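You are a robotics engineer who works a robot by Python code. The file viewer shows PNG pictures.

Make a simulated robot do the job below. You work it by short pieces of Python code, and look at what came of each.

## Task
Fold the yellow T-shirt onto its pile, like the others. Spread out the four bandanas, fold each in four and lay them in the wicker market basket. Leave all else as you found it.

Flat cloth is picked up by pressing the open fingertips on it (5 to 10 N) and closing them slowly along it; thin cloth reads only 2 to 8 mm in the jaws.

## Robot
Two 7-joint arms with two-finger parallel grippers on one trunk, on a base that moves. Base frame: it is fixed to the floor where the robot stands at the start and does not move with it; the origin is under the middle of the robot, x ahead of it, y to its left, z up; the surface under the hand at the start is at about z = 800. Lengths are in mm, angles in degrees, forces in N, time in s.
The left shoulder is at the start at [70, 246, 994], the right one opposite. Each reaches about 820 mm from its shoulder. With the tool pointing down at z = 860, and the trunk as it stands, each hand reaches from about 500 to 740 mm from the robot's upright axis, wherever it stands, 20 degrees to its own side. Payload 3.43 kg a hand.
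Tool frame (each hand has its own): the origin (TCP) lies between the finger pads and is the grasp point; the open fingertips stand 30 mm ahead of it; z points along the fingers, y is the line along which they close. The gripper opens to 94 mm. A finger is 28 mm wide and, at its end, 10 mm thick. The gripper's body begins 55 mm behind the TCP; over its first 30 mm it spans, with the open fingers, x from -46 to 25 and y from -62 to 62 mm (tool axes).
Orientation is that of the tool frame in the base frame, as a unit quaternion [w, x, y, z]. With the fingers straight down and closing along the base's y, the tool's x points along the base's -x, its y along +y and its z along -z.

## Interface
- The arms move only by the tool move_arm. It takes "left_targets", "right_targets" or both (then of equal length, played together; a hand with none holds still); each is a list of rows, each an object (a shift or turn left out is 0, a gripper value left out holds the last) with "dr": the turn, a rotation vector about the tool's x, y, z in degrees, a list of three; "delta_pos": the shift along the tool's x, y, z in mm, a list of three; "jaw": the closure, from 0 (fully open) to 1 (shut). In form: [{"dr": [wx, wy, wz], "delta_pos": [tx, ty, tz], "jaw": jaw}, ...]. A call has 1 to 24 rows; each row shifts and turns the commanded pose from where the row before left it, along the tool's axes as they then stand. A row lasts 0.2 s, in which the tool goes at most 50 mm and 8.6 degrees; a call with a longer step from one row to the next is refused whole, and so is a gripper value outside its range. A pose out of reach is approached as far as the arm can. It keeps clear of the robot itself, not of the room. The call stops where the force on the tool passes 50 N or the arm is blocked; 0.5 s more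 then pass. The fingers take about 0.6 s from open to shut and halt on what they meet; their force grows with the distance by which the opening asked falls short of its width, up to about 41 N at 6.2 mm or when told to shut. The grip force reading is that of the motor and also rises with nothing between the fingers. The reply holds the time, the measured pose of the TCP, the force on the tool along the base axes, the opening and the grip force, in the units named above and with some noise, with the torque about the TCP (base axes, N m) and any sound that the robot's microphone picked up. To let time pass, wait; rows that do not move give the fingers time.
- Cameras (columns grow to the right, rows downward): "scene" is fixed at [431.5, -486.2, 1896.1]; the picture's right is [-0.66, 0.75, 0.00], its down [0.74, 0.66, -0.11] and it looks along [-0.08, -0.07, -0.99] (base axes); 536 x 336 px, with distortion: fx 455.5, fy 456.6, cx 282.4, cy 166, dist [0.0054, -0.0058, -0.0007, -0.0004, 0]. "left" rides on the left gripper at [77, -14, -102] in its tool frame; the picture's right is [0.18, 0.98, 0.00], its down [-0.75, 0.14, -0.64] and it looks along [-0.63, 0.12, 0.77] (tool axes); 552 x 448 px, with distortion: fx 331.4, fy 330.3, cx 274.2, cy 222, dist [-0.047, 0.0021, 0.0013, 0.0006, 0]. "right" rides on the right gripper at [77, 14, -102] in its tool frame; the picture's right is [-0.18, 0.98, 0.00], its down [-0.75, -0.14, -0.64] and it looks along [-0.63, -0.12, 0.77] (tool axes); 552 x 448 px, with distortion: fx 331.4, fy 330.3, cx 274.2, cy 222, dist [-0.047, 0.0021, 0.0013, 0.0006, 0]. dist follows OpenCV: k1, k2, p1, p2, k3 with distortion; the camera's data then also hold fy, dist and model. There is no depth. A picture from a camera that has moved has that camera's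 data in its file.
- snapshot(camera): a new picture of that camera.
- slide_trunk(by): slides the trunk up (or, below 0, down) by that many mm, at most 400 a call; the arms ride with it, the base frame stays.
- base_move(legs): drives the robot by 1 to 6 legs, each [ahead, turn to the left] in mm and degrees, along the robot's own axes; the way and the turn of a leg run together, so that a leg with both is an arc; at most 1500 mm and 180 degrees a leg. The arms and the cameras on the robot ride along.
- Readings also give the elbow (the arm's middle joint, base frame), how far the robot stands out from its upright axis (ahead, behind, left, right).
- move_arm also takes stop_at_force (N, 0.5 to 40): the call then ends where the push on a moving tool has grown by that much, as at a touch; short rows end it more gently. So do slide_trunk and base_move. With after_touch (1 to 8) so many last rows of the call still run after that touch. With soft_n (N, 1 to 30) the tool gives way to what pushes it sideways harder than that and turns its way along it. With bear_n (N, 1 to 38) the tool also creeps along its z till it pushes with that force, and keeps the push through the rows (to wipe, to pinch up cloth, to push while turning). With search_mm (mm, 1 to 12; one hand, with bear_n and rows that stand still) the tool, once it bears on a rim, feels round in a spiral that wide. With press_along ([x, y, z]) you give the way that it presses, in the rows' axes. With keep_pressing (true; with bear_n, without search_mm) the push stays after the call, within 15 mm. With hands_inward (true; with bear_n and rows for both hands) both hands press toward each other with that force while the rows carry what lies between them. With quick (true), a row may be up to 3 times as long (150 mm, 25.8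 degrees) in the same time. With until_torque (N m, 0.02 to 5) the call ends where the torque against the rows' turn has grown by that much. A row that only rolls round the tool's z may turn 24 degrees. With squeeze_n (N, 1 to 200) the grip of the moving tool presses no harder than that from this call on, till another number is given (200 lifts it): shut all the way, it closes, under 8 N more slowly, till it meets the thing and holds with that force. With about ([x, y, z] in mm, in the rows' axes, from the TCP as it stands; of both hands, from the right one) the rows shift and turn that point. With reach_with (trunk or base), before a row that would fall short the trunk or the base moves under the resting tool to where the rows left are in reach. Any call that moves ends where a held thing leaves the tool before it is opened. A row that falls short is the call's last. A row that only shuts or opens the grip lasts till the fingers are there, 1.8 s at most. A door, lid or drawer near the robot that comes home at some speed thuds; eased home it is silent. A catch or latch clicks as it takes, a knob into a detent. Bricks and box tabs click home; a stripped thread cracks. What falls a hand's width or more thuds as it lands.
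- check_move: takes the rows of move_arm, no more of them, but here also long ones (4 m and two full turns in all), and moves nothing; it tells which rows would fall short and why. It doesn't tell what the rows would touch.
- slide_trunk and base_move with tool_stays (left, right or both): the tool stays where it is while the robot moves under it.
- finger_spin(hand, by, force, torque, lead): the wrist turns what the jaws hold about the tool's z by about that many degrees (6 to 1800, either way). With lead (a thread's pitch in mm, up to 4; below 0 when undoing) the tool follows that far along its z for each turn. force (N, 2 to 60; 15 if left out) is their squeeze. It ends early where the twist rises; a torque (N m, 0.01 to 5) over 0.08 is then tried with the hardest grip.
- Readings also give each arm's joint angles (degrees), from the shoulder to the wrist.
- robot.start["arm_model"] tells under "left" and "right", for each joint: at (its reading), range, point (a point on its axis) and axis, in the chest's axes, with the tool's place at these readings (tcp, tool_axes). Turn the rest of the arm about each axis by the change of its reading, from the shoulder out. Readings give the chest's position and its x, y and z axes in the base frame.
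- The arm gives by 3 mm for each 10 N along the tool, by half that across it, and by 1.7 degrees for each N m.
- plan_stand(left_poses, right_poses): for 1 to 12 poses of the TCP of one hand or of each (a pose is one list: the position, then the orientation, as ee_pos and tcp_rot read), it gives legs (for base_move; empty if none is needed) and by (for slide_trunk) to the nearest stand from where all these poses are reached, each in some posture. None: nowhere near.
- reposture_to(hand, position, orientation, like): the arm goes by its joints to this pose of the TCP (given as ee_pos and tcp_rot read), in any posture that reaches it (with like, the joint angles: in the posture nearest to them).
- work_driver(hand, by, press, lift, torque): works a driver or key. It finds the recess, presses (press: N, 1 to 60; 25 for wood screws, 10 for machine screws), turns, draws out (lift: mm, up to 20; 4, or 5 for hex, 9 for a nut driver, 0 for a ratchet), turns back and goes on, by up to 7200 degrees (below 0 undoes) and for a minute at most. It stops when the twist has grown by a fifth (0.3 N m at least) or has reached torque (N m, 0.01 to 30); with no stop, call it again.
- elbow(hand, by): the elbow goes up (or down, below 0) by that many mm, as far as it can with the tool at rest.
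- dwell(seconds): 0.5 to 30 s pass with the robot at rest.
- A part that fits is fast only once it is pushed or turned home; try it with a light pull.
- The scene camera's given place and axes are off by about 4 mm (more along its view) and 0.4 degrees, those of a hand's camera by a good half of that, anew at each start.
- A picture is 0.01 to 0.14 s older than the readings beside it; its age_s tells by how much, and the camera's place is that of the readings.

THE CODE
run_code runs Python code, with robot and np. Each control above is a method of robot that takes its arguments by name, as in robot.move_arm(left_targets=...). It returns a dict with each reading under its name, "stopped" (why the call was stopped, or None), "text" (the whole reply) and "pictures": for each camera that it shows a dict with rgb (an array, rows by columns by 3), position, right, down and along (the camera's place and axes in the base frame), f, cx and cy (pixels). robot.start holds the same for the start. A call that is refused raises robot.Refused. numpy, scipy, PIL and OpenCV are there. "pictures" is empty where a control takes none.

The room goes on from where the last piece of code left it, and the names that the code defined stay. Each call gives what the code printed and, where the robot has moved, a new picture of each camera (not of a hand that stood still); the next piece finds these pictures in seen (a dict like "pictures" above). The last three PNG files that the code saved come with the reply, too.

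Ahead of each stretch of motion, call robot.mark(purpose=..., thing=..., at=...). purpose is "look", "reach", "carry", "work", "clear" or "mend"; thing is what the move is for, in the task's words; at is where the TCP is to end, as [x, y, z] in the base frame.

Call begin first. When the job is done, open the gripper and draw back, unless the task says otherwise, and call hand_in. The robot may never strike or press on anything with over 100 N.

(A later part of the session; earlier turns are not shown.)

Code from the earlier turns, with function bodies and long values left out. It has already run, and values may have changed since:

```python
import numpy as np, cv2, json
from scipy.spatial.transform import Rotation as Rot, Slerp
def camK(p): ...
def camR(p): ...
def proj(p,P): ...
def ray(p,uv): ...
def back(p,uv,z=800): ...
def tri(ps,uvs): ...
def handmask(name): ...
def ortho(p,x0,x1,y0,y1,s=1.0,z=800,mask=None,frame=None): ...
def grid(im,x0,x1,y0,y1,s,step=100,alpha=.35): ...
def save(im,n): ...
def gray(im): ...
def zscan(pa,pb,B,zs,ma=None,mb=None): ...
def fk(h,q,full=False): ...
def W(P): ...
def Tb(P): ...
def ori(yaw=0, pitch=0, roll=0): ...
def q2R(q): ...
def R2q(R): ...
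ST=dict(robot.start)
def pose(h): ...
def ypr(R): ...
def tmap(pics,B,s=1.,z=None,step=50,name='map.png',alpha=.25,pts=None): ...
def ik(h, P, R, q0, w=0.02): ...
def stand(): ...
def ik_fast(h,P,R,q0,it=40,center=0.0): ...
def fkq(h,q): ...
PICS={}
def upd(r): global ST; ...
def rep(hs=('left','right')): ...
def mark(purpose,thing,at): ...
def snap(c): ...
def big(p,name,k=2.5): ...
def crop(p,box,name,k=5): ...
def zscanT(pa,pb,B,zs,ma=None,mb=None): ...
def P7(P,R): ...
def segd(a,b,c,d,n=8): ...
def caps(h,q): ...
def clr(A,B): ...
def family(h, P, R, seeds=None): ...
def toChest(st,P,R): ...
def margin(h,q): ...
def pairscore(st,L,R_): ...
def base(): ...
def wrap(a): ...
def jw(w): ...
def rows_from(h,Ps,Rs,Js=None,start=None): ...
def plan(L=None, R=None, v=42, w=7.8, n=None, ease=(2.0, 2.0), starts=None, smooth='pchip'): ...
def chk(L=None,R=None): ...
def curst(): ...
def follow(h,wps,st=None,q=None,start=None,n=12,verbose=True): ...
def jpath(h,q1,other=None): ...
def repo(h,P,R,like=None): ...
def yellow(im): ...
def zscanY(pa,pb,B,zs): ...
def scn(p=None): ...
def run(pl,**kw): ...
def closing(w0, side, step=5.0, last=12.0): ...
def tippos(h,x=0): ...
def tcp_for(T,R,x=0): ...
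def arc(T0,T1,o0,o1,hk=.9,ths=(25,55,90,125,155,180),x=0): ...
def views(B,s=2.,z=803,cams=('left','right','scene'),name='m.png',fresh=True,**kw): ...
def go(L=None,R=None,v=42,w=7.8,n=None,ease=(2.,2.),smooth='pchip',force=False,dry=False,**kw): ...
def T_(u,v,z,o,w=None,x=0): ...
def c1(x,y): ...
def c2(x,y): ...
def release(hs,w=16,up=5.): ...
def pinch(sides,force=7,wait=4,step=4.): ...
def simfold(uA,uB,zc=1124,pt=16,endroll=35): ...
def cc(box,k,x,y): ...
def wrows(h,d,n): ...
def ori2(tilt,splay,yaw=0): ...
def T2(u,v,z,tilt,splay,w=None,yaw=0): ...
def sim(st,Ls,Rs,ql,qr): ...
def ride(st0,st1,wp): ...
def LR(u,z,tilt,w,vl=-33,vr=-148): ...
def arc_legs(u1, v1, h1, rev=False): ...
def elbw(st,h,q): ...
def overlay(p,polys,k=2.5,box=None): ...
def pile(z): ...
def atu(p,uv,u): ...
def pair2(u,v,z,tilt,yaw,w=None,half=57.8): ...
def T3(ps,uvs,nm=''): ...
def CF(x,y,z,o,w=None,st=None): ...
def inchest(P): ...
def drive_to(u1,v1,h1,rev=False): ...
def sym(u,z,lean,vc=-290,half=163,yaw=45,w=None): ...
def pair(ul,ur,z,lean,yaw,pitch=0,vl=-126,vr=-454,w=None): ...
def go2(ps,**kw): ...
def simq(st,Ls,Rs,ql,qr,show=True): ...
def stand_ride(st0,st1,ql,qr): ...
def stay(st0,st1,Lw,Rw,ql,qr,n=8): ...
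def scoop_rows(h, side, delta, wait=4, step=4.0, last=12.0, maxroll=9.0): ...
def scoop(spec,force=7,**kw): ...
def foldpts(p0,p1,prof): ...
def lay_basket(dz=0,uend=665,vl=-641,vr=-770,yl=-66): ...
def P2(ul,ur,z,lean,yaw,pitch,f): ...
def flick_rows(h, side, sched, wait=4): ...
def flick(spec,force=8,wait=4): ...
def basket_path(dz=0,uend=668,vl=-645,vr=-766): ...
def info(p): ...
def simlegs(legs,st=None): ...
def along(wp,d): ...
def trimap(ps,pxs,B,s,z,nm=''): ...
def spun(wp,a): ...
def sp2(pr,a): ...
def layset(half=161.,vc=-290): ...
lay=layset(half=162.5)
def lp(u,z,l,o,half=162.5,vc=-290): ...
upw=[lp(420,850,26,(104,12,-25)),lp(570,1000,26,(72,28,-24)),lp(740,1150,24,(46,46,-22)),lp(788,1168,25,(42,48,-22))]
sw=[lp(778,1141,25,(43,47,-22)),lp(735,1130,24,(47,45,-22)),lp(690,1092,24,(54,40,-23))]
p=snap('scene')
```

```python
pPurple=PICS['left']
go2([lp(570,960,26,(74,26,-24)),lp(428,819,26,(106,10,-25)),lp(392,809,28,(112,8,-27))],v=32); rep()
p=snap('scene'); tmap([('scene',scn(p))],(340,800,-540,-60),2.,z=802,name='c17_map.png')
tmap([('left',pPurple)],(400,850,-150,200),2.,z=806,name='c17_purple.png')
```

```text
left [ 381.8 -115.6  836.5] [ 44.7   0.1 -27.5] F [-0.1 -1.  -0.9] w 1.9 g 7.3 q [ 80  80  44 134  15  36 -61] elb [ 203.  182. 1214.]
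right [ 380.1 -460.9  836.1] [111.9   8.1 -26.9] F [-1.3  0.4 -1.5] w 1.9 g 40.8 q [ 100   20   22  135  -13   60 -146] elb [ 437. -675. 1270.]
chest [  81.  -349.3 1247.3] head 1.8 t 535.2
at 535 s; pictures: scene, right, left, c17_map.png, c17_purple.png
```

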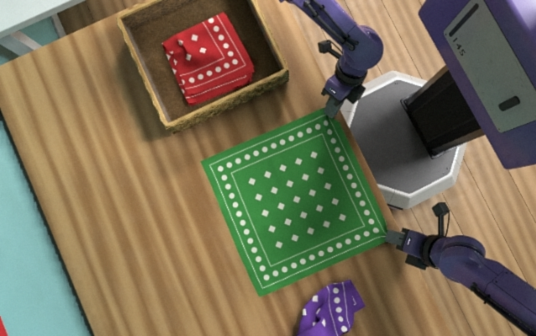

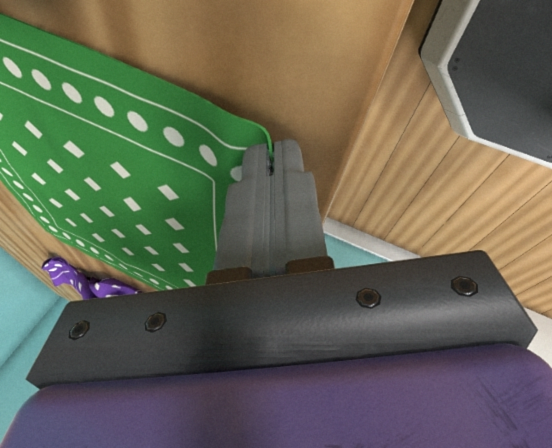

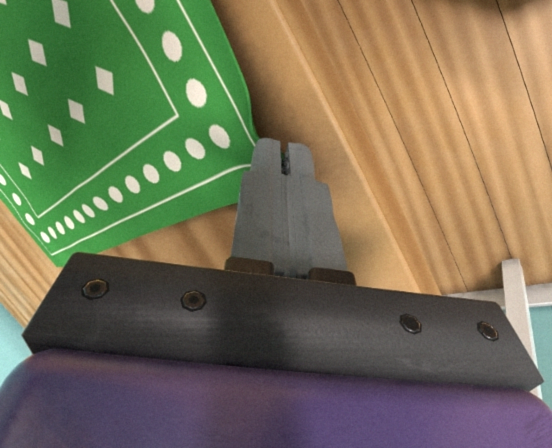

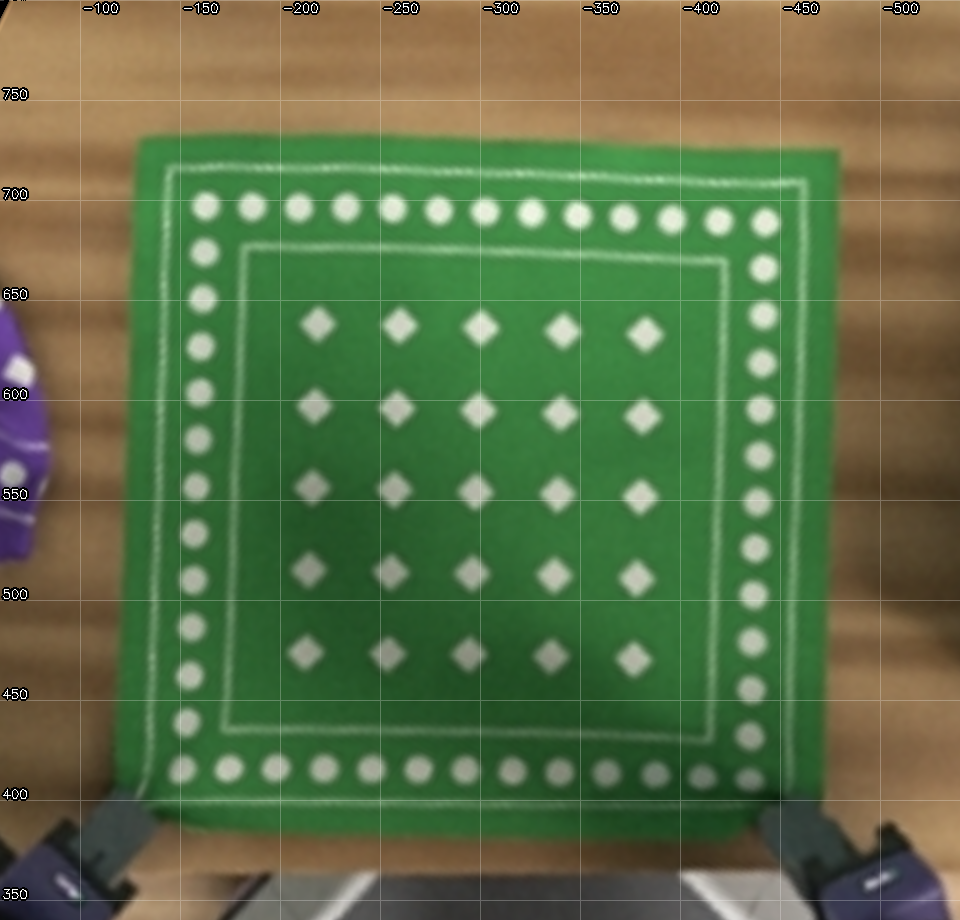

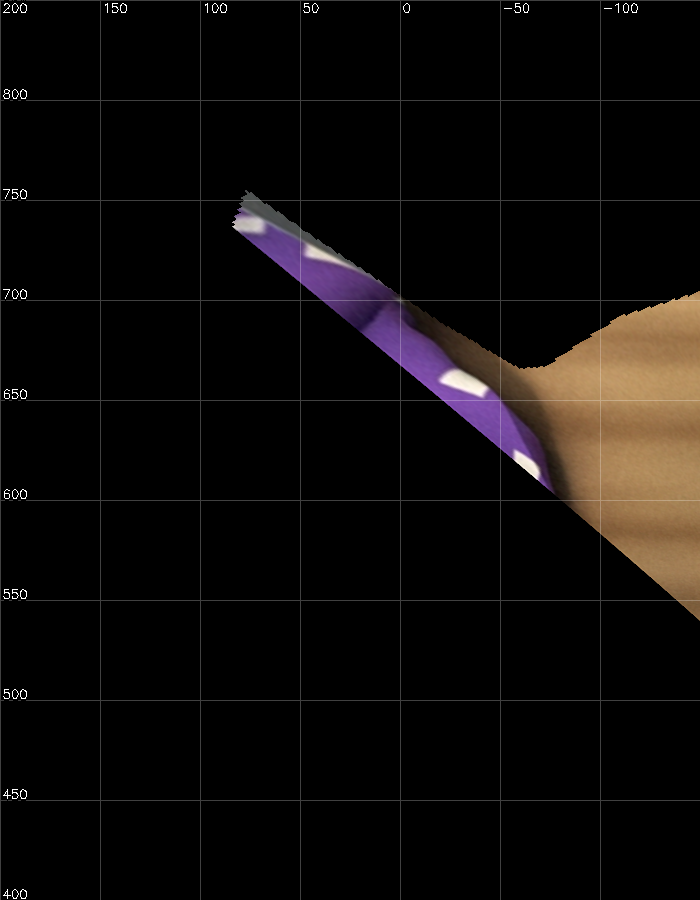

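```python
def fp(x,o,vl,vr): return (pair(*x,vl=vl)[0],T_(x[1],vr,x[2],o))
f1=[fp((404,405,837,23,48,-3),(108,9,-23),-128,-453),fp((432,431,875,15,57,-11),(96,12,-17),-129,-453.5),fp((470,465,919,3,74,-21),(78,14,-11),-131,-455),fp((492,484,928,-8,86,-24),(66,15,-8),-133,-456.5)]
f2=[fp((659,650,905,-18,98,-21),(52,14,-2),-137,-459),fp((693,682,868,-24,105,-17),(43,11,2),-139,-460),fp((713,702,830,-29,112,-14),(38,8,5),-140,-461)]
st=curst(); ql=np.array(ST['left_joint angles']); qr=np.array(ST['right_joint angles'])
ql1,qr1,w,c=simq(st,[a for a,b in f1],[b for a,b in f1],ql,qr,show=False); print(w,c)
ql2,qr2,w2,c2=simq((st[0]+128,st[1]+2,st[2]-1.8,st[3]),[a for a,b in f2],[b for a,b in f2],ql1,qr1)
if w<2 and w2<2:
    mark('work','fold the green bandana in half',f2[-1][1][0])
    go2(f1,v=26,ease=(2,1))
    upd(robot.base_move(legs=[[127,-1]])); print(np.round(base(),1),tippos('left').round(1),tippos('right').round(1))
    go2(f2,v=24,ease=(1,2)); rep()
    views((520,770,-510,-90),1.25,z=802,name='c18.png')
```

```text
0.24564296675881556 246.21180282772593
[ 667. -126.  932.] [ 94  55  61  96  99  76 -80] 0 | [ 645. -464.  934.] [ 124   22   30  119   81   30 -154] 0 clr 253
[ 703. -128.  894.] [ 88  43  61  78 104  80 -82] 0 | [ 679. -465.  897.] [ 114   21   33  106   92   33 -162] 0 clr 249
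[ 724. -129.  855.] [ 81  35  61  62 108  84 -84] 0 | [ 700. -466.  860.] [ 104   20   36   95   99   37 -170] 0 clr 254
[ 205.2 -349.1    1.1] [ 622.9 -135.   927.3] [ 610.8 -459.5  926.9]
left [ 722.1 -129.4  855.9] [112.  -14.   29.1] F [ 0.2  0.3 -0.5] w 1.9 g 7.0 q [ 80  33  63  60 106  86 -85] elb [ 522.   40. 1191.]
right [ 698.6 -465.6  860.8] [37.9  8.2  4.9] F [-0.2 -0.2 -0.6] w 1.9 g 41.0 q [ 105   22   35   96   98   36 -168] elb [ 554. -678. 1297.]
chest [ 206.9 -346.2 1247.8] head 0.9 t 541.9
at 542 s; pictures: scene, right, left, c18.png
```

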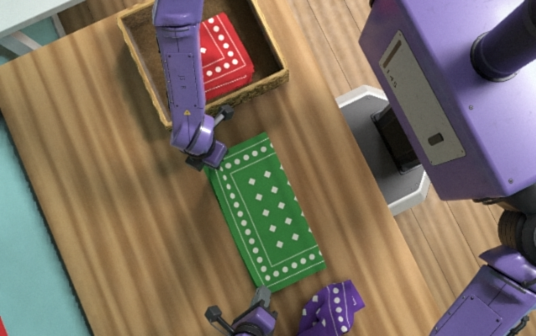

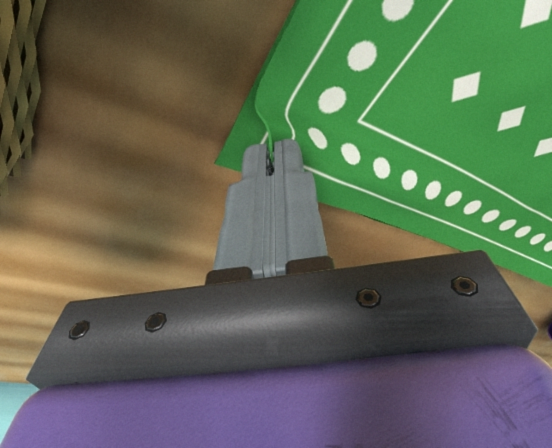

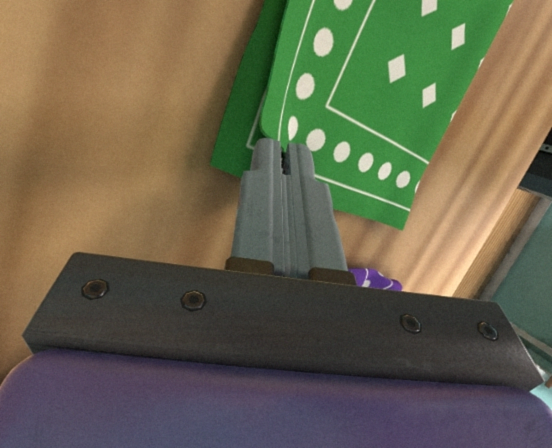

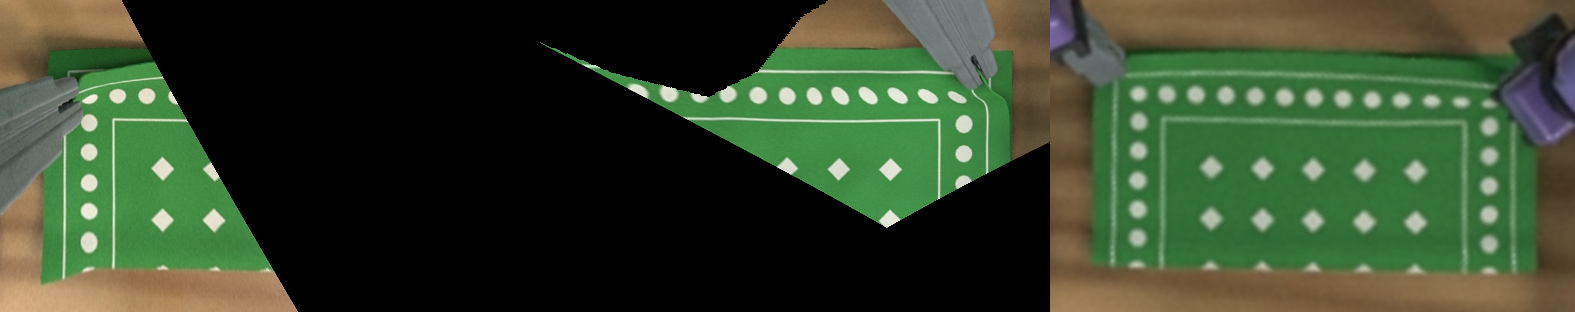

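```python
a=tmap([('left',PICS['left'])],(640,760,-210,-90),5,z=802,step=20,name=None); b=tmap([('right',PICS['right'])],(640,760,-510,-390),5,z=802,step=20,name=None)
save(np.hstack([grid(a,640,760,-210,-90,5,20,.25),grid(b,640,760,-510,-390,5,20,.25)]),'c19.png'); print(tippos('left'),tippos('right'))
```

```text
[ 710.92196856 -140.75236403  830.46747446] [ 700.35297584 -460.950105    831.20950635]
at 542 s; pictures: c19.png
```

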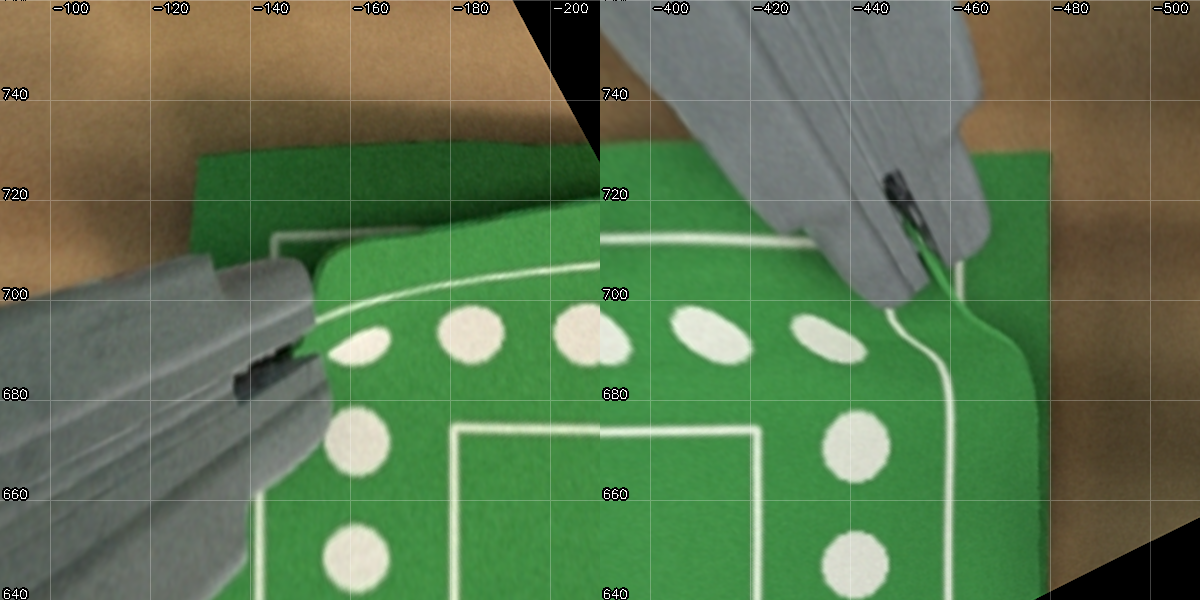

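```python
fin=fp((719,711,811,-30,114,-14),(33,8,5),-140,-461.5)
go2([fin],v=14)
mark('clear','the green bandana',(735,-480,880))
release(['left','right'],w=18,up=4)
Pl,Rl=pose('left'); Pr,Rr=pose('right')
go([(Pl+[16,14,8],Rl),(Pl+[22,22,45],Rl)],[(Pr+[17,-15,8],Rr),T_(735,-478,865,(15,6,0))],v=22); rep()
views((520,770,-510,-90),1.25,z=802,name='c20.png')
```

```text
left [ 752.5 -105.   885.5] [113.9 -14.   29.7] F [ 0.4  1.  -0.7] w 17.8 g 0.0 q [ 82  30  63  51 106  94 -92] elb [ 530.   29. 1198.]
right [ 731.8 -478.9  894.9] [14.9  5.8 -0.1] F [-1.  -0.9 -1.2] w 17.8 g 0.0 q [ 111   17   32   93  101   43 -148] elb [ 554. -655. 1325.]
chest [ 206.9 -345.9 1247.4] head 0.9 t 545.8
at 546 s; pictures: scene, right, left, c20.png
```

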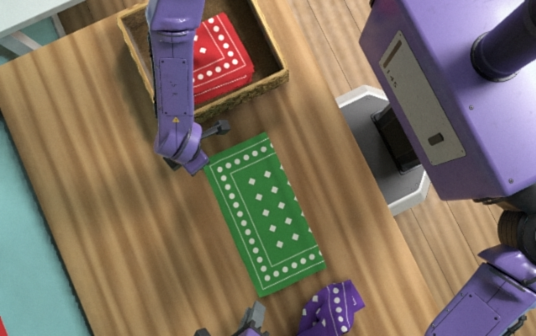

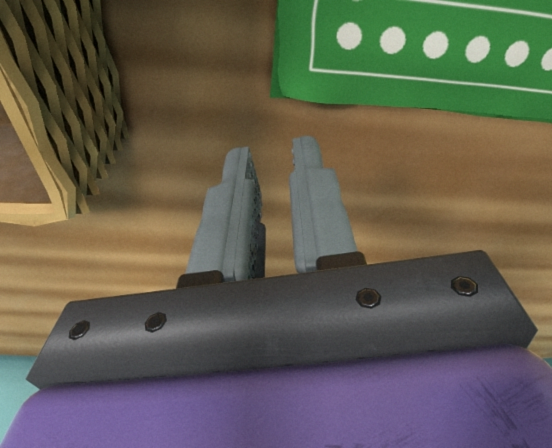

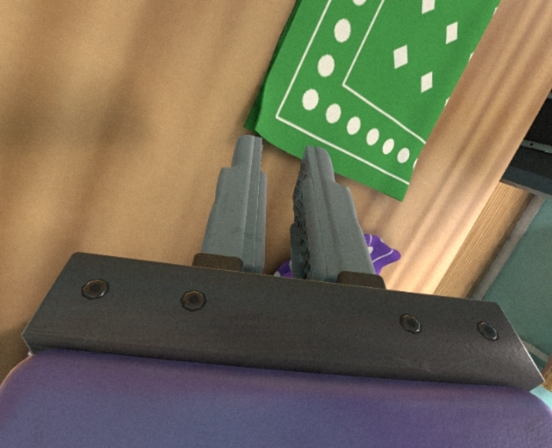

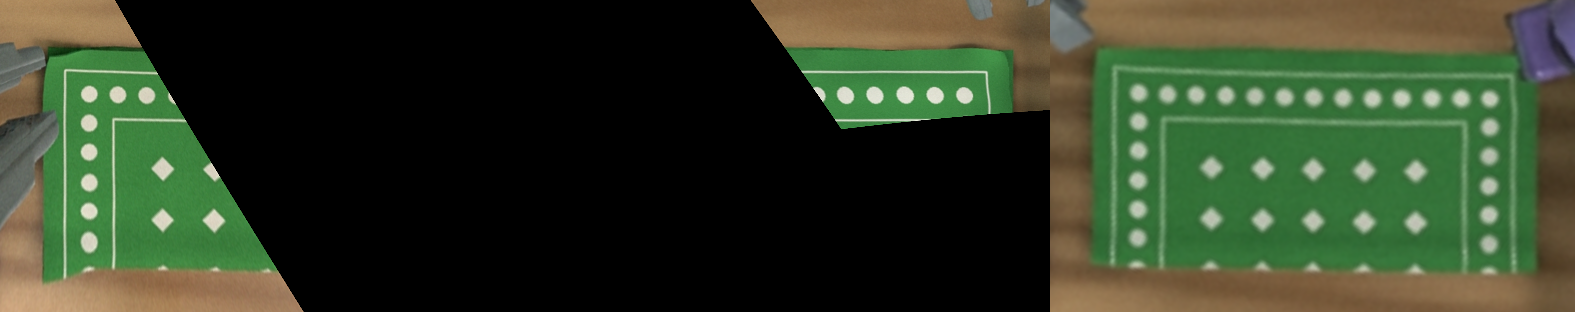

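```python
st=curst(); ql=np.array(ST['left_joint angles']); qr=np.array(ST['right_joint angles'])
def pinch_pose(tip,yaw,side,w,roll,z=805,beyond=3.,pitch=0.,lat=0.):
    # side=+1: inner finger on the hand's left; the outer pad stands 'beyond' the tip
    a=np.radians(yaw); left=np.array([-np.sin(a),np.cos(a)]); ahead=np.array([np.cos(a),np.sin(a)]); c=np.array(tip[:2],float)+side*left*(w/2-beyond)+ahead*lat
    return T_(c[0],c[1],z,(yaw,pitch,roll),w)
def flick_end(wp,side,a):
    P,R,w0=wp; piv=P+R@np.array([0,side*w0/2,30.]); Rn=R@Rot.from_euler('x',-side*a,degrees=True).as_matrix(); return (piv-Rn@np.array([0,side*2.5,30.]),Rn,None)
gl=pinch_pose((553,-478),-45,1,30,4.5); gr=pinch_pose((729,-480),-135,-1,34,-3.4)
hl=T_(562,-462,850,(-45,3,4.5),30); hr=T_(720,-466,850,(-135,3,-3.4),34)
Ls=[T_(690,-190,905,(65,-4,16),24),T_(600,-380,890,(-10,4,8),30),hl,gl,flick_end(gl,1,-8),flick_end(gl,1,-8)]
Rs=[T_(735,-478,885,(-35,4,0),24),T_(728,-472,875,(-100,4,-2),34),hr,gr,gr,flick_end(gr,-1,-12)]
simq(st,Ls,Rs,ql,qr); go(Ls[:3],Rs[:3],dry=True)
```

```text
[ 698. -192.  934.] [ 99  26  56  83  87  88 -95] 0 | [ 733. -477.  915.] [ 115   12   30   91  107   48 -103] 0 clr 102
[ 597. -384.  920.] [ 101   -1   58   97   71   76 -116] 0 | [ 729. -470.  905.] [113   6  27  85 120  52 -49] 0 clr 40
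[ 559. -463.  880.] [  94  -13   57   89   71   69 -143] 0 | [ 722. -466.  880.] [110   5  25  84 129  47 -19] 0 clr 42
[ 560. -471.  835.] [  87  -18   54   78   73   68 -147] 0 | [ 720. -471.  835.] [104   6  24  81 128  39 -16] 0 clr 34
[ 572. -459.  836.] [  85  -10   57   80   76   64 -154] 0 | [ 720. -471.  835.] [104   6  24  81 128  39 -16] 0 clr 17
[ 572. -459.  836.] [  85  -10   57   80   76   64 -154] 0 | [ 706. -457.  836.] [110 -10  15  89 125  28   7] 0 clr -9
23 rows: every row is in reach
at 546 s; pictures: scene
```

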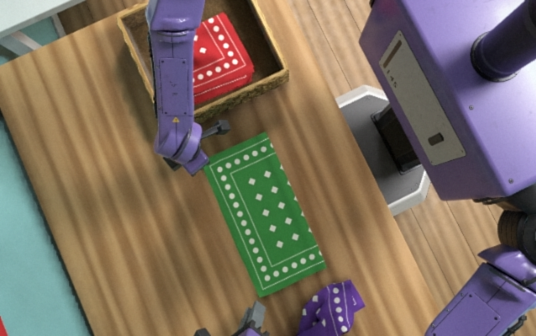

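```python
mark('reach','the right-hand corners of the green bandana',hr[0])
go(Ls[:3],Rs[:3]); rep()
print('clr',clr(caps('left',np.array(ST['left_joint angles']))[1:],caps('right',np.array(ST['right_joint angles']))[1:]))
a=tmap([('left',snap('left'))],(520,620,-510,-410),6,z=802,step=20,name=None); b=tmap([('right',snap('right'))],(660,760,-510,-410),6,z=802,step=20,name=None)
save(np.hstack([grid(a,520,620,-510,-410,6,20,.25),grid(b,660,760,-510,-410,6,20,.25)]),'c21.png')
```

```text
left [ 559.4 -462.7  879.6] [-44.8   3.    4.6] F [-0.5  0.6 -0.2] w 30.0 g 0.1 q [  94  -13   57   88   71   69 -142] elb [ 551. -185. 1251.]
right [ 723.  -466.2  879.5] [-135.4    2.7   -3.4] F [-0.4 -1.  -1.3] w 32.9 g 0.0 q [110   5  25  83 128  47 -18] elb [ 562. -602. 1322.]
chest [ 207.  -346.1 1248.6] head 0.9 t 551.0
clr 42.59458397214408
at 551 s; pictures: scene, right, left, c21.png
```

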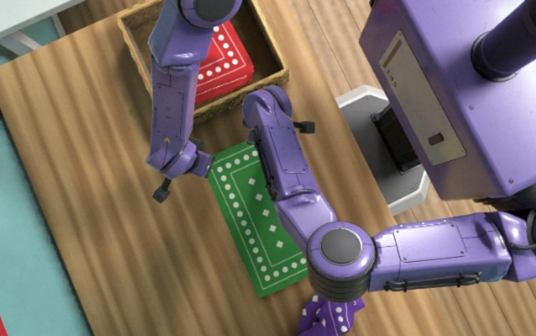

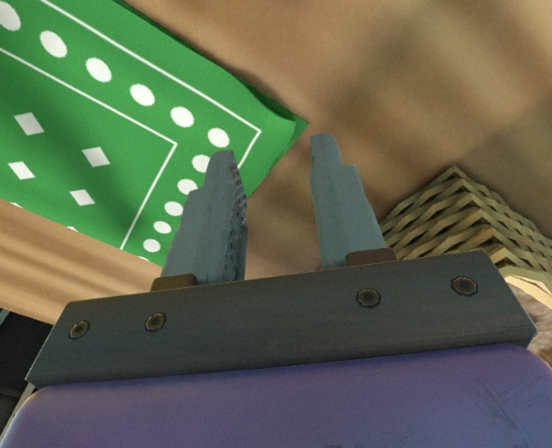

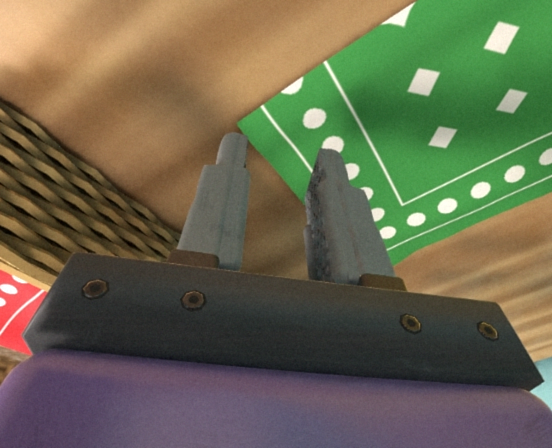

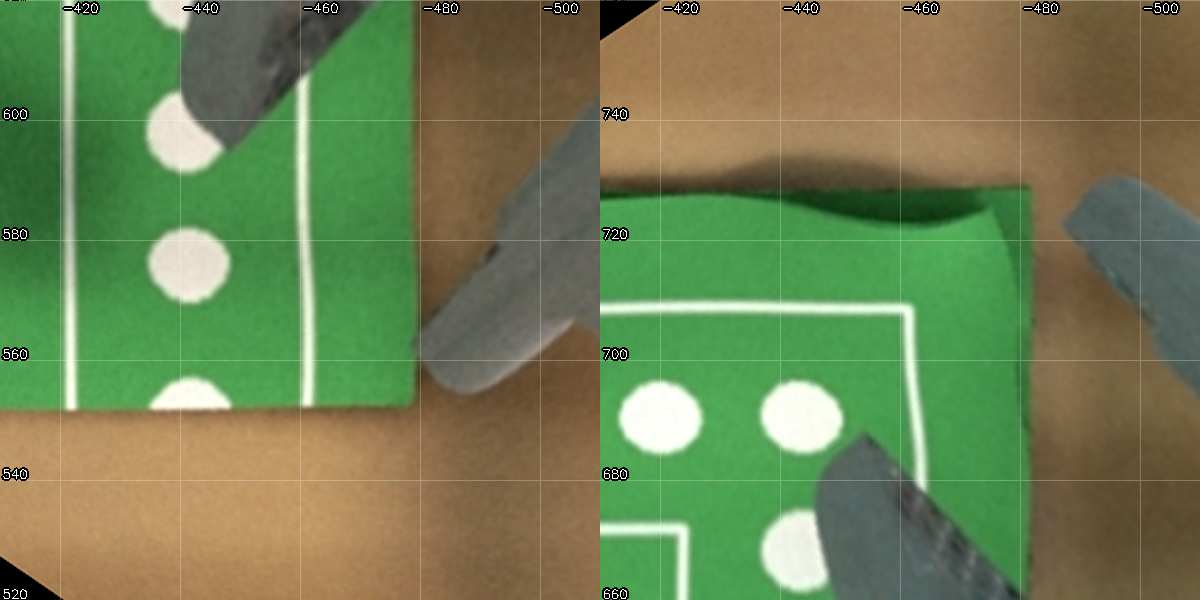

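```python
st=curst(); ql=np.array(ST['left_joint angles']); qr=np.array(ST['right_joint angles'])
gl=pinch_pose((552.3,-479),-45,1,30,4.5); gr=pinch_pose((729,-482),-135,-1,33,-3.4)
fam=family('right',*toChest(st,*pose('right')),seeds=qr)
for q in sorted(fam,key=lambda q:-elbw(st,'right',q)[2])[::2]:
    a,b,w,c=simq(st,[gl,flick_end(gl,1,-8)],[gr,flick_end(gr,-1,-12)],ql,q,show=False)
    print(elbw(st,'right',q),q.round().astype(int),'->',b.round().astype(int),round(w),round(c))
A=caps('left',a); Bc=caps('right',b)
print(np.array([[round(segd(x[0],x[1],y[0],y[1])-x[2]-y[2]) for y in Bc] for x in A]))
```

```text
[ 553. -541. 1340.] [114  -8  11  83 160  41 -35] -> [112 -22   4  89 163  22 -17] 0 -8
[ 560. -582. 1330.] [112   1  20  83 139  44 -23] -> [111 -15  10  89 139  25   0] 0 -8
[ 563. -623. 1311.] [107  10  30  83 118  51 -14] -> [108  -3  21  89 109  34  13] 0 -8
[ 562. -661. 1280.] [101  19  43  83  98  60 -10] -> [101  11  35  89  83  50  16] 0 -8
[ 554. -691. 1241.] [ 92  26  57  83  81  71 -10] -> [90 21 51 89 64 65 11] 0 -8
[ 542. -709. 1198.] [ 81  30  73  83  65  83 -13] -> [79 28 67 89 49 78  4] 0 -8
[ 527. -715. 1156.] [ 69  32  89  83  49  94 -19] -> [66 31 84 89 34 89 -5] 0 -12
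[ 510. -711. 1115.] [ 58  31 105  83  34 105 -26] -> [ 54  30 100  89  20  99 -15] 0 -18
[ 492. -697. 1078.] [ 48  27 119  83  18 115 -36] -> [ 42  27 115  89   6 108 -25] 0 -26
[[224 303 424 425 489 551 513]
 [289 365 249 245 331 387 322]
 [257 165 -22   8  72 126 106]
 [263 161 -26   4  10  62  86]
 [340 178  56   7  -8  47  77]
 [393 240 105  59  46  90 136]
 [312 228  81  82  79 138 146]]
at 551 s; pictures: none, as the robot has not moved
```

```python
prof=[(.02,14),(.14,62),(.26,106),(.42,118),(.56,116),(.70,100),(.87,58),(.965,24)]
On=[(-44,4,6),(-36,10,4),(-22,16,2),(-4,20,-2),(8,20,-8),(18,16,-14),(30,10,-22),(38,6,-26)]
Of=[(-136,2,-5),(-146,7,-4),(-161,10,0),(-178,12,2),(-191,12,6),(-203,10,10),(-215,6,15),(-222,4,18)]
def fold2set(pn0,pn1,pf0,pf1):
    return [T_(*p,o) for p,o in zip(foldpts(pn0,pn1,prof),On)],[T_(*p,o) for p,o in zip(foldpts(pf0,pf1,prof),Of)]
Ln,Rf=fold2set((570,-461),(572,-142),(709,-462),(711,-147))
for q0 in (qr,np.array([92,26,57,83,81,71,-10.])):
    a,b,w,c=simq(st,[gl]+Ln[:4],[gr]+Rf[:4],ql,q0)
    st2=(st[0]+19,st[1]+4,st[2]+26.5,st[3]); a,b,w=stay(st,st2,Ln[3],Rf[3],a,b); print('stay',w)
    simq(st2,Ln[4:],Rf[4:],a,b); print()
```

```text
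[ 559. -472.  835.] [  87  -18   54   78   72   68 -147] 0 | [ 721. -474.  835.] [104   6  24  81 128  39 -16] 0 clr 35
[ 566. -455.  847.] [  90  -14   53   85   68   66 -140] 0 | [ 712. -457.  847.] [105   5  25  82 129  43 -16] 0 clr 27
[ 565. -415.  894.] [  99   -3   56  103   60   64 -123] 0 | [ 713. -418.  895.] [110  -1  27  79 132  54  -9] 0 clr 45
[ 562. -376.  938.] [ 105    6   57  117   52   68 -104] 0 | [ 714. -378.  939.] [115  -8  28  76 136  64   4] 0 clr 70
[ 561. -325.  949.] [107  15  55 127  42  72 -85] 0 | [ 716. -328.  950.] [112 -15  28  65 141  72  17] 0 clr 95
stay 0.018766139073661495
[ 560. -280.  947.] [101   2  62 116  45  66 -93] 0 | [ 717. -284.  948.] [127   6  14  98 151  52  43] 0 clr 99
[ 562. -233.  931.] [ 97  13  60 119  44  60 -89] 0 | [ 717. -239.  932.] [121  -2  15  88 155  56  54] 0 clr 86
[ 562. -176.  888.] [ 89  27  57 117  42  49 -85] 0 | [ 718. -183.  890.] [109 -13  12  69 157  65  65] 0 clr 76
[ 562. -145.  854.] [ 83  33  57 114  40  42 -82] 0 | [ 719. -152.  855.] [ 96 -18   9  50 155  75  69] 0 clr 75

[ 559. -472.  835.] [  87  -18   54   78   72   68 -147] 0 | [ 721. -474.  835.] [86 26 57 81 79 64 -8] 0 clr 35
[ 566. -455.  847.] [  90  -14   53   85   68   66 -140] 0 | [ 712. -457.  847.] [87 25 57 82 81 67 -8] 0 clr 27
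[ 565. -415.  894.] [  99   -3   56  103   60   64 -123] 0 | [ 713. -418.  895.] [92 18 59 79 84 77  0] 0 clr 46
[ 562. -376.  938.] [ 105    6   57  117   52   68 -104] 0 | [ 714. -378.  939.] [96 12 61 76 85 86 14] 0 clr 70
[ 561. -325.  949.] [107  15  55 127  42  72 -85] 0 | [ 716. -328.  950.] [94  3 63 65 88 91 27] 0 clr 95
stay 0.01692475170068837
[ 560. -280.  947.] [101   2  62 116  45  66 -93] 0 | [ 717. -284.  948.] [100  40  58  98  84  83  63] 0 clr 99
[ 562. -233.  931.] [ 97  13  60 119  44  60 -89] 0 | [ 717. -239.  932.] [96 30 60 88 86 84 75] 0 clr 86
[ 562. -176.  888.] [ 89  27  57 117  42  49 -85] 0 | [ 718. -183.  890.] [89 15 60 69 87 87 83] 0 clr 76
[ 562. -145.  854.] [ 83  33  57 114  40  42 -82] 0 | [ 719. -152.  855.] [82  4 59 50 89 91 83] 0 clr 75
at 551 s; pictures: none, as the robot has not moved
```

```python
mark('reach','the right-hand corners of the green bandana',gr[0])
upd(robot.elbow(hand='right',by=-80))
go([along(gl,-12),gl],[along(gr,-12),gr],v=20); rep()
a=snap('left')['rgb'][60:240,150:420]; b=snap('right')['rgb'][60:240,140:410]
save(cv2.resize(np.hstack([a,b]),None,fx=2.8,fy=2.8,interpolation=cv2.INTER_CUBIC),'c22.png')
for h in ('left','right'):
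    P,R=pose(h); w=ST[h+'_grip_width']; print(h,(P+R@[0,w/2,30]).round(1),(P+R@[0,-w/2,30]).round(1))
```

```text
left [ 559.  -471.6  834.5] [-45.5   0.1   4.2] F [-0.1  0.1  0.3] w 30.0 g 0.1 q [  87  -18   54   79   72   68 -148] elb [ 543. -204. 1215.]
right [ 720.4 -473.4  835.1] [-1.35e+02  1.00e-01 -3.50e+00] F [-0.3 -0.3 -1.1] w 32.9 g 0.0 q [88 26 54 82 82 62 -8] elb [ 553. -690. 1221.]
chest [ 207.1 -346.5 1247. ] head 0.9 t 553.9
left [ 571.3 -459.6  805.7] [ 550.  -480.6  803.5]
right [ 730.7 -483.8  804.1] [ 707.4 -460.6  806.2]
at 554 s; pictures: scene, right, left, c22.png
```

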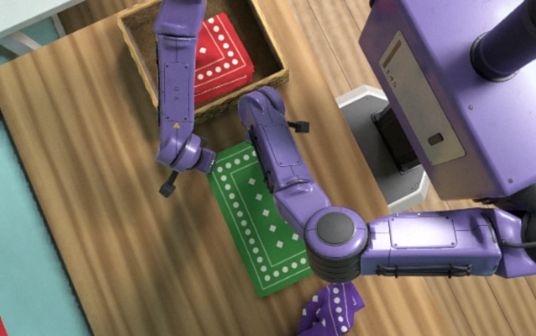

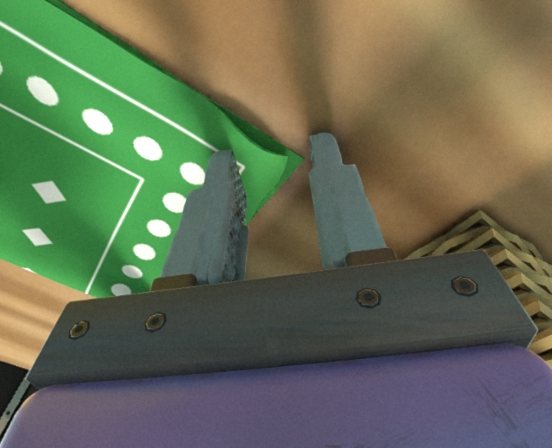

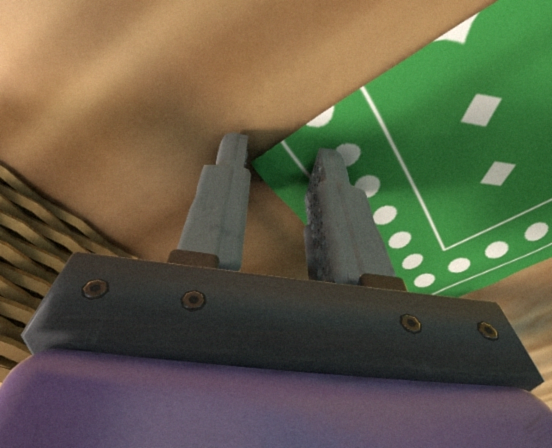

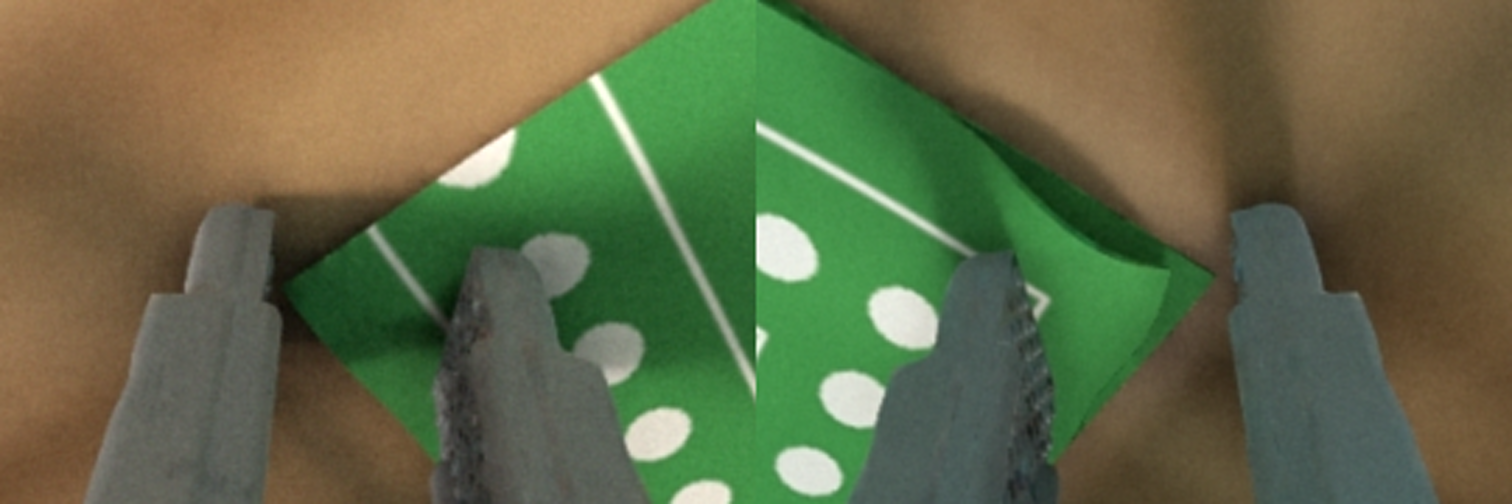

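```python
SL=[(26,.5),(22,0),(18,-3),(14,-7),(5,-8)]
SR=[(29,.3),(25,0),(21,-4.2),(17,-9),(13,-12),(5,-12)]
mark('work','pinch the right-hand corners of the green bandana',pose('right')[0])
flick({'left':(1,SL)}); rep(['left'])
tl=tippos('left')
if ST['left_grip_width']>.8:
    go([T_(tl[0],tl[1],tl[2]+2.5,(-45,5,7))],v=20,ease=(0,0))
    flick({'right':(-1,SR)}); rep()
a=snap('left')['rgb'][60:240,150:420]; b=snap('right')['rgb'][60:240,140:410]
save(cv2.resize(np.hstack([a,b]),None,fx=2.8,fy=2.8,interpolation=cv2.INTER_CUBIC),'c23.png'); print(tippos('left').round(1),tippos('right').round(1))
```

```text
['left_mean force: [-2.59, -1.06, 9.96]', 'right_mean force: [-0.02, -0.02, -1.07]']
left [ 569.6 -461.   832.8] [-45.4   0.5  -3.7] F [-1.8 -1.7  8.7] w 1.9 g 41.2 q [  84  -10   56   80   76   64 -154] elb [ 552. -170. 1204.]
chest [ 205.8 -346.6 1247.1] head 0.9 t 556.2
['left_mean force: [0.23, 0.57, 2.27]', 'right_mean force: [-0.06, -3.93, 11.41]']
left [ 564.5 -462.3  832.7] [-44.9   4.5   7.1] F [-0.1  0.6  2.3] w 1.9 g 41.3 q [  89  -17   52   83   66   66 -139] elb [ 545. -200. 1222.]
right [ 707.4 -458.7  834.1] [-135.    -0.3    8.7] F [ 2.1 -2.5 10.7] w 3.0 g 5.2 q [92 20 49 88 67 62 12] elb [ 562. -664. 1238.]
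chest [ 205.8 -346.2 1247. ] head 0.9 t 559.8
[ 568.8 -461.3  803. ] [ 710.7 -461.8  804.4]
at 560 s; pictures: scene, right, left, c23.png
```

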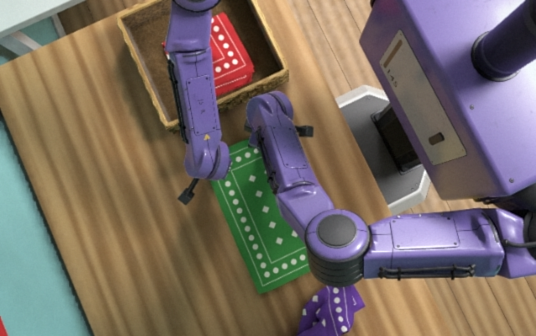

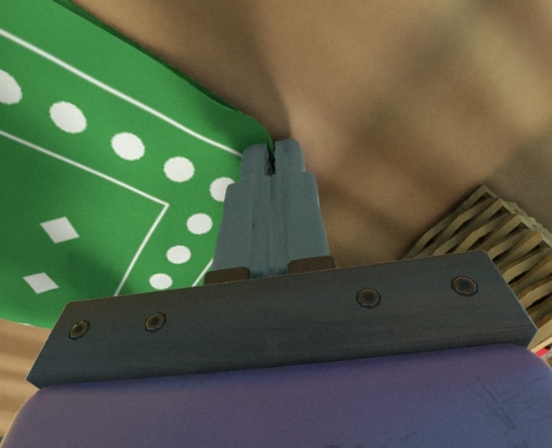

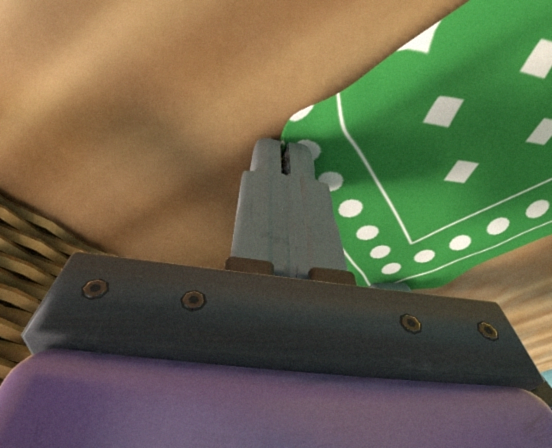

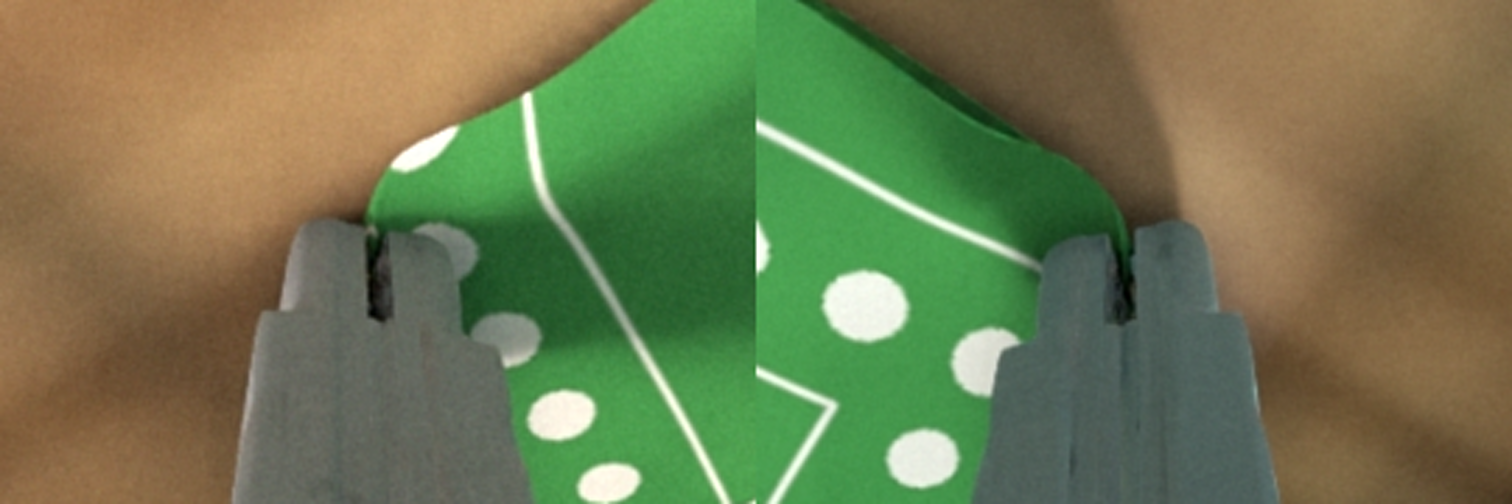

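```python
Ln,Rf=fold2set((568.8,-461.3),(571,-141),(710.7,-461.8),(711.5,-148))
mark('work','fold the green bandana in four',Rf[-1][0])
go(Ln[:4],Rf[:4],v=26,ease=(2,1)); rep()
p=snap('scene'); crop(p,(150,90,380,320),'c24.png',k=3)
```

```text
left [ 560.1 -325.1  948.5] [-4.2 19.9 -1.9] F [-0.6 -0.1 -0.2] w 1.9 g 40.9 q [108  15  54 127  43  71 -84] elb [ 550.  -43. 1319.]
right [ 715.2 -328.1  944.9] [-177.8   12.4    2.2] F [-0.2 -0.3 -1. ] w 3.0 g 4.8 q [95  2 61 65 91 90 27] elb [ 570. -570. 1256.]
chest [ 207.1 -346.6 1247. ] head 0.9 t 562.5
at 563 s; pictures: scene, right, left, c24.png
```

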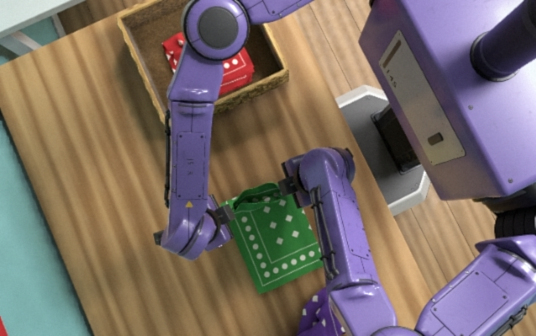

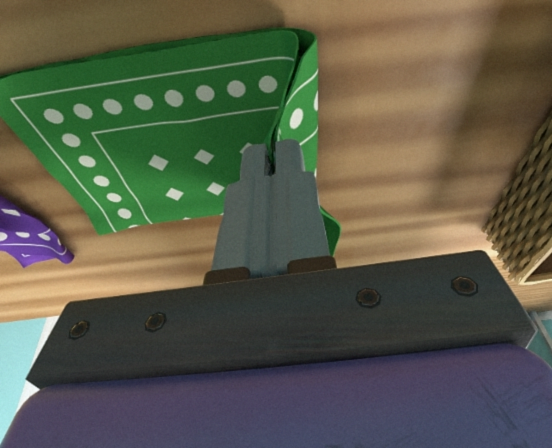

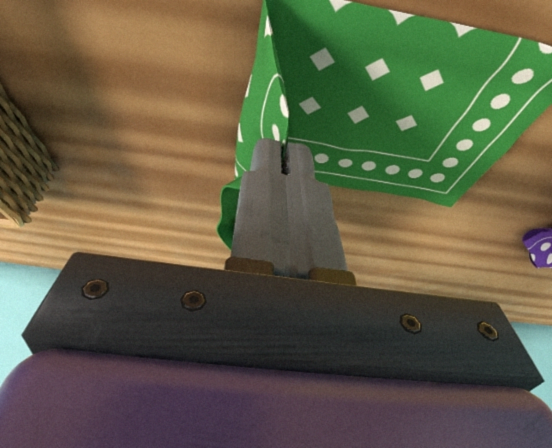

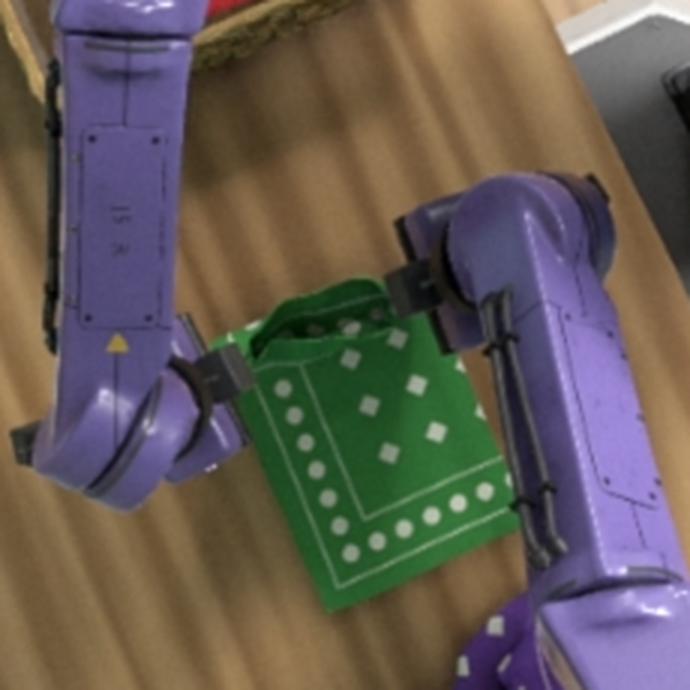

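```python
upd(robot.base_move(legs=[[20,26]],tool_stays='both'))
Ln2=[(P+[d,0,0],R,w) for (P,R,w),d in zip(Ln[4:],(-2.5,-3,-2,-1))]; Rf2=[(P+[d,0,0],R,w) for (P,R,w),d in zip(Rf[4:],(2.5,3,2,1))]
go(Ln2,Rf2,v=26,ease=(1,2)); rep(); print(tippos('left').round(1),tippos('right').round(1))
views((510,770,-340,-80),2.,z=804,name='c25.png')
```

```text
left [ 559.3 -143.3  853.2] [ 38.1   6.2 -26.1] F [ 0.2 -0.4 -0.8] w 1.9 g 41.2 q [ 84  32  56 114  39  41 -79] elb [ 339.  146. 1206.]
right [ 719.9 -153.7  855.1] [137.8   3.9  18.1] F [ 0.7 -0.3 -0.9] w 3.0 g 4.7 q [83  4 57 51 92 90 83] elb [ 653. -390. 1196.]
chest [ 226.5 -341.1 1248.1] head 27.5 t 569.9
[ 569.7 -151.9  826.4] [ 712.2 -159.3  826.6]
at 570 s; pictures: scene, right, left, c25.png
```

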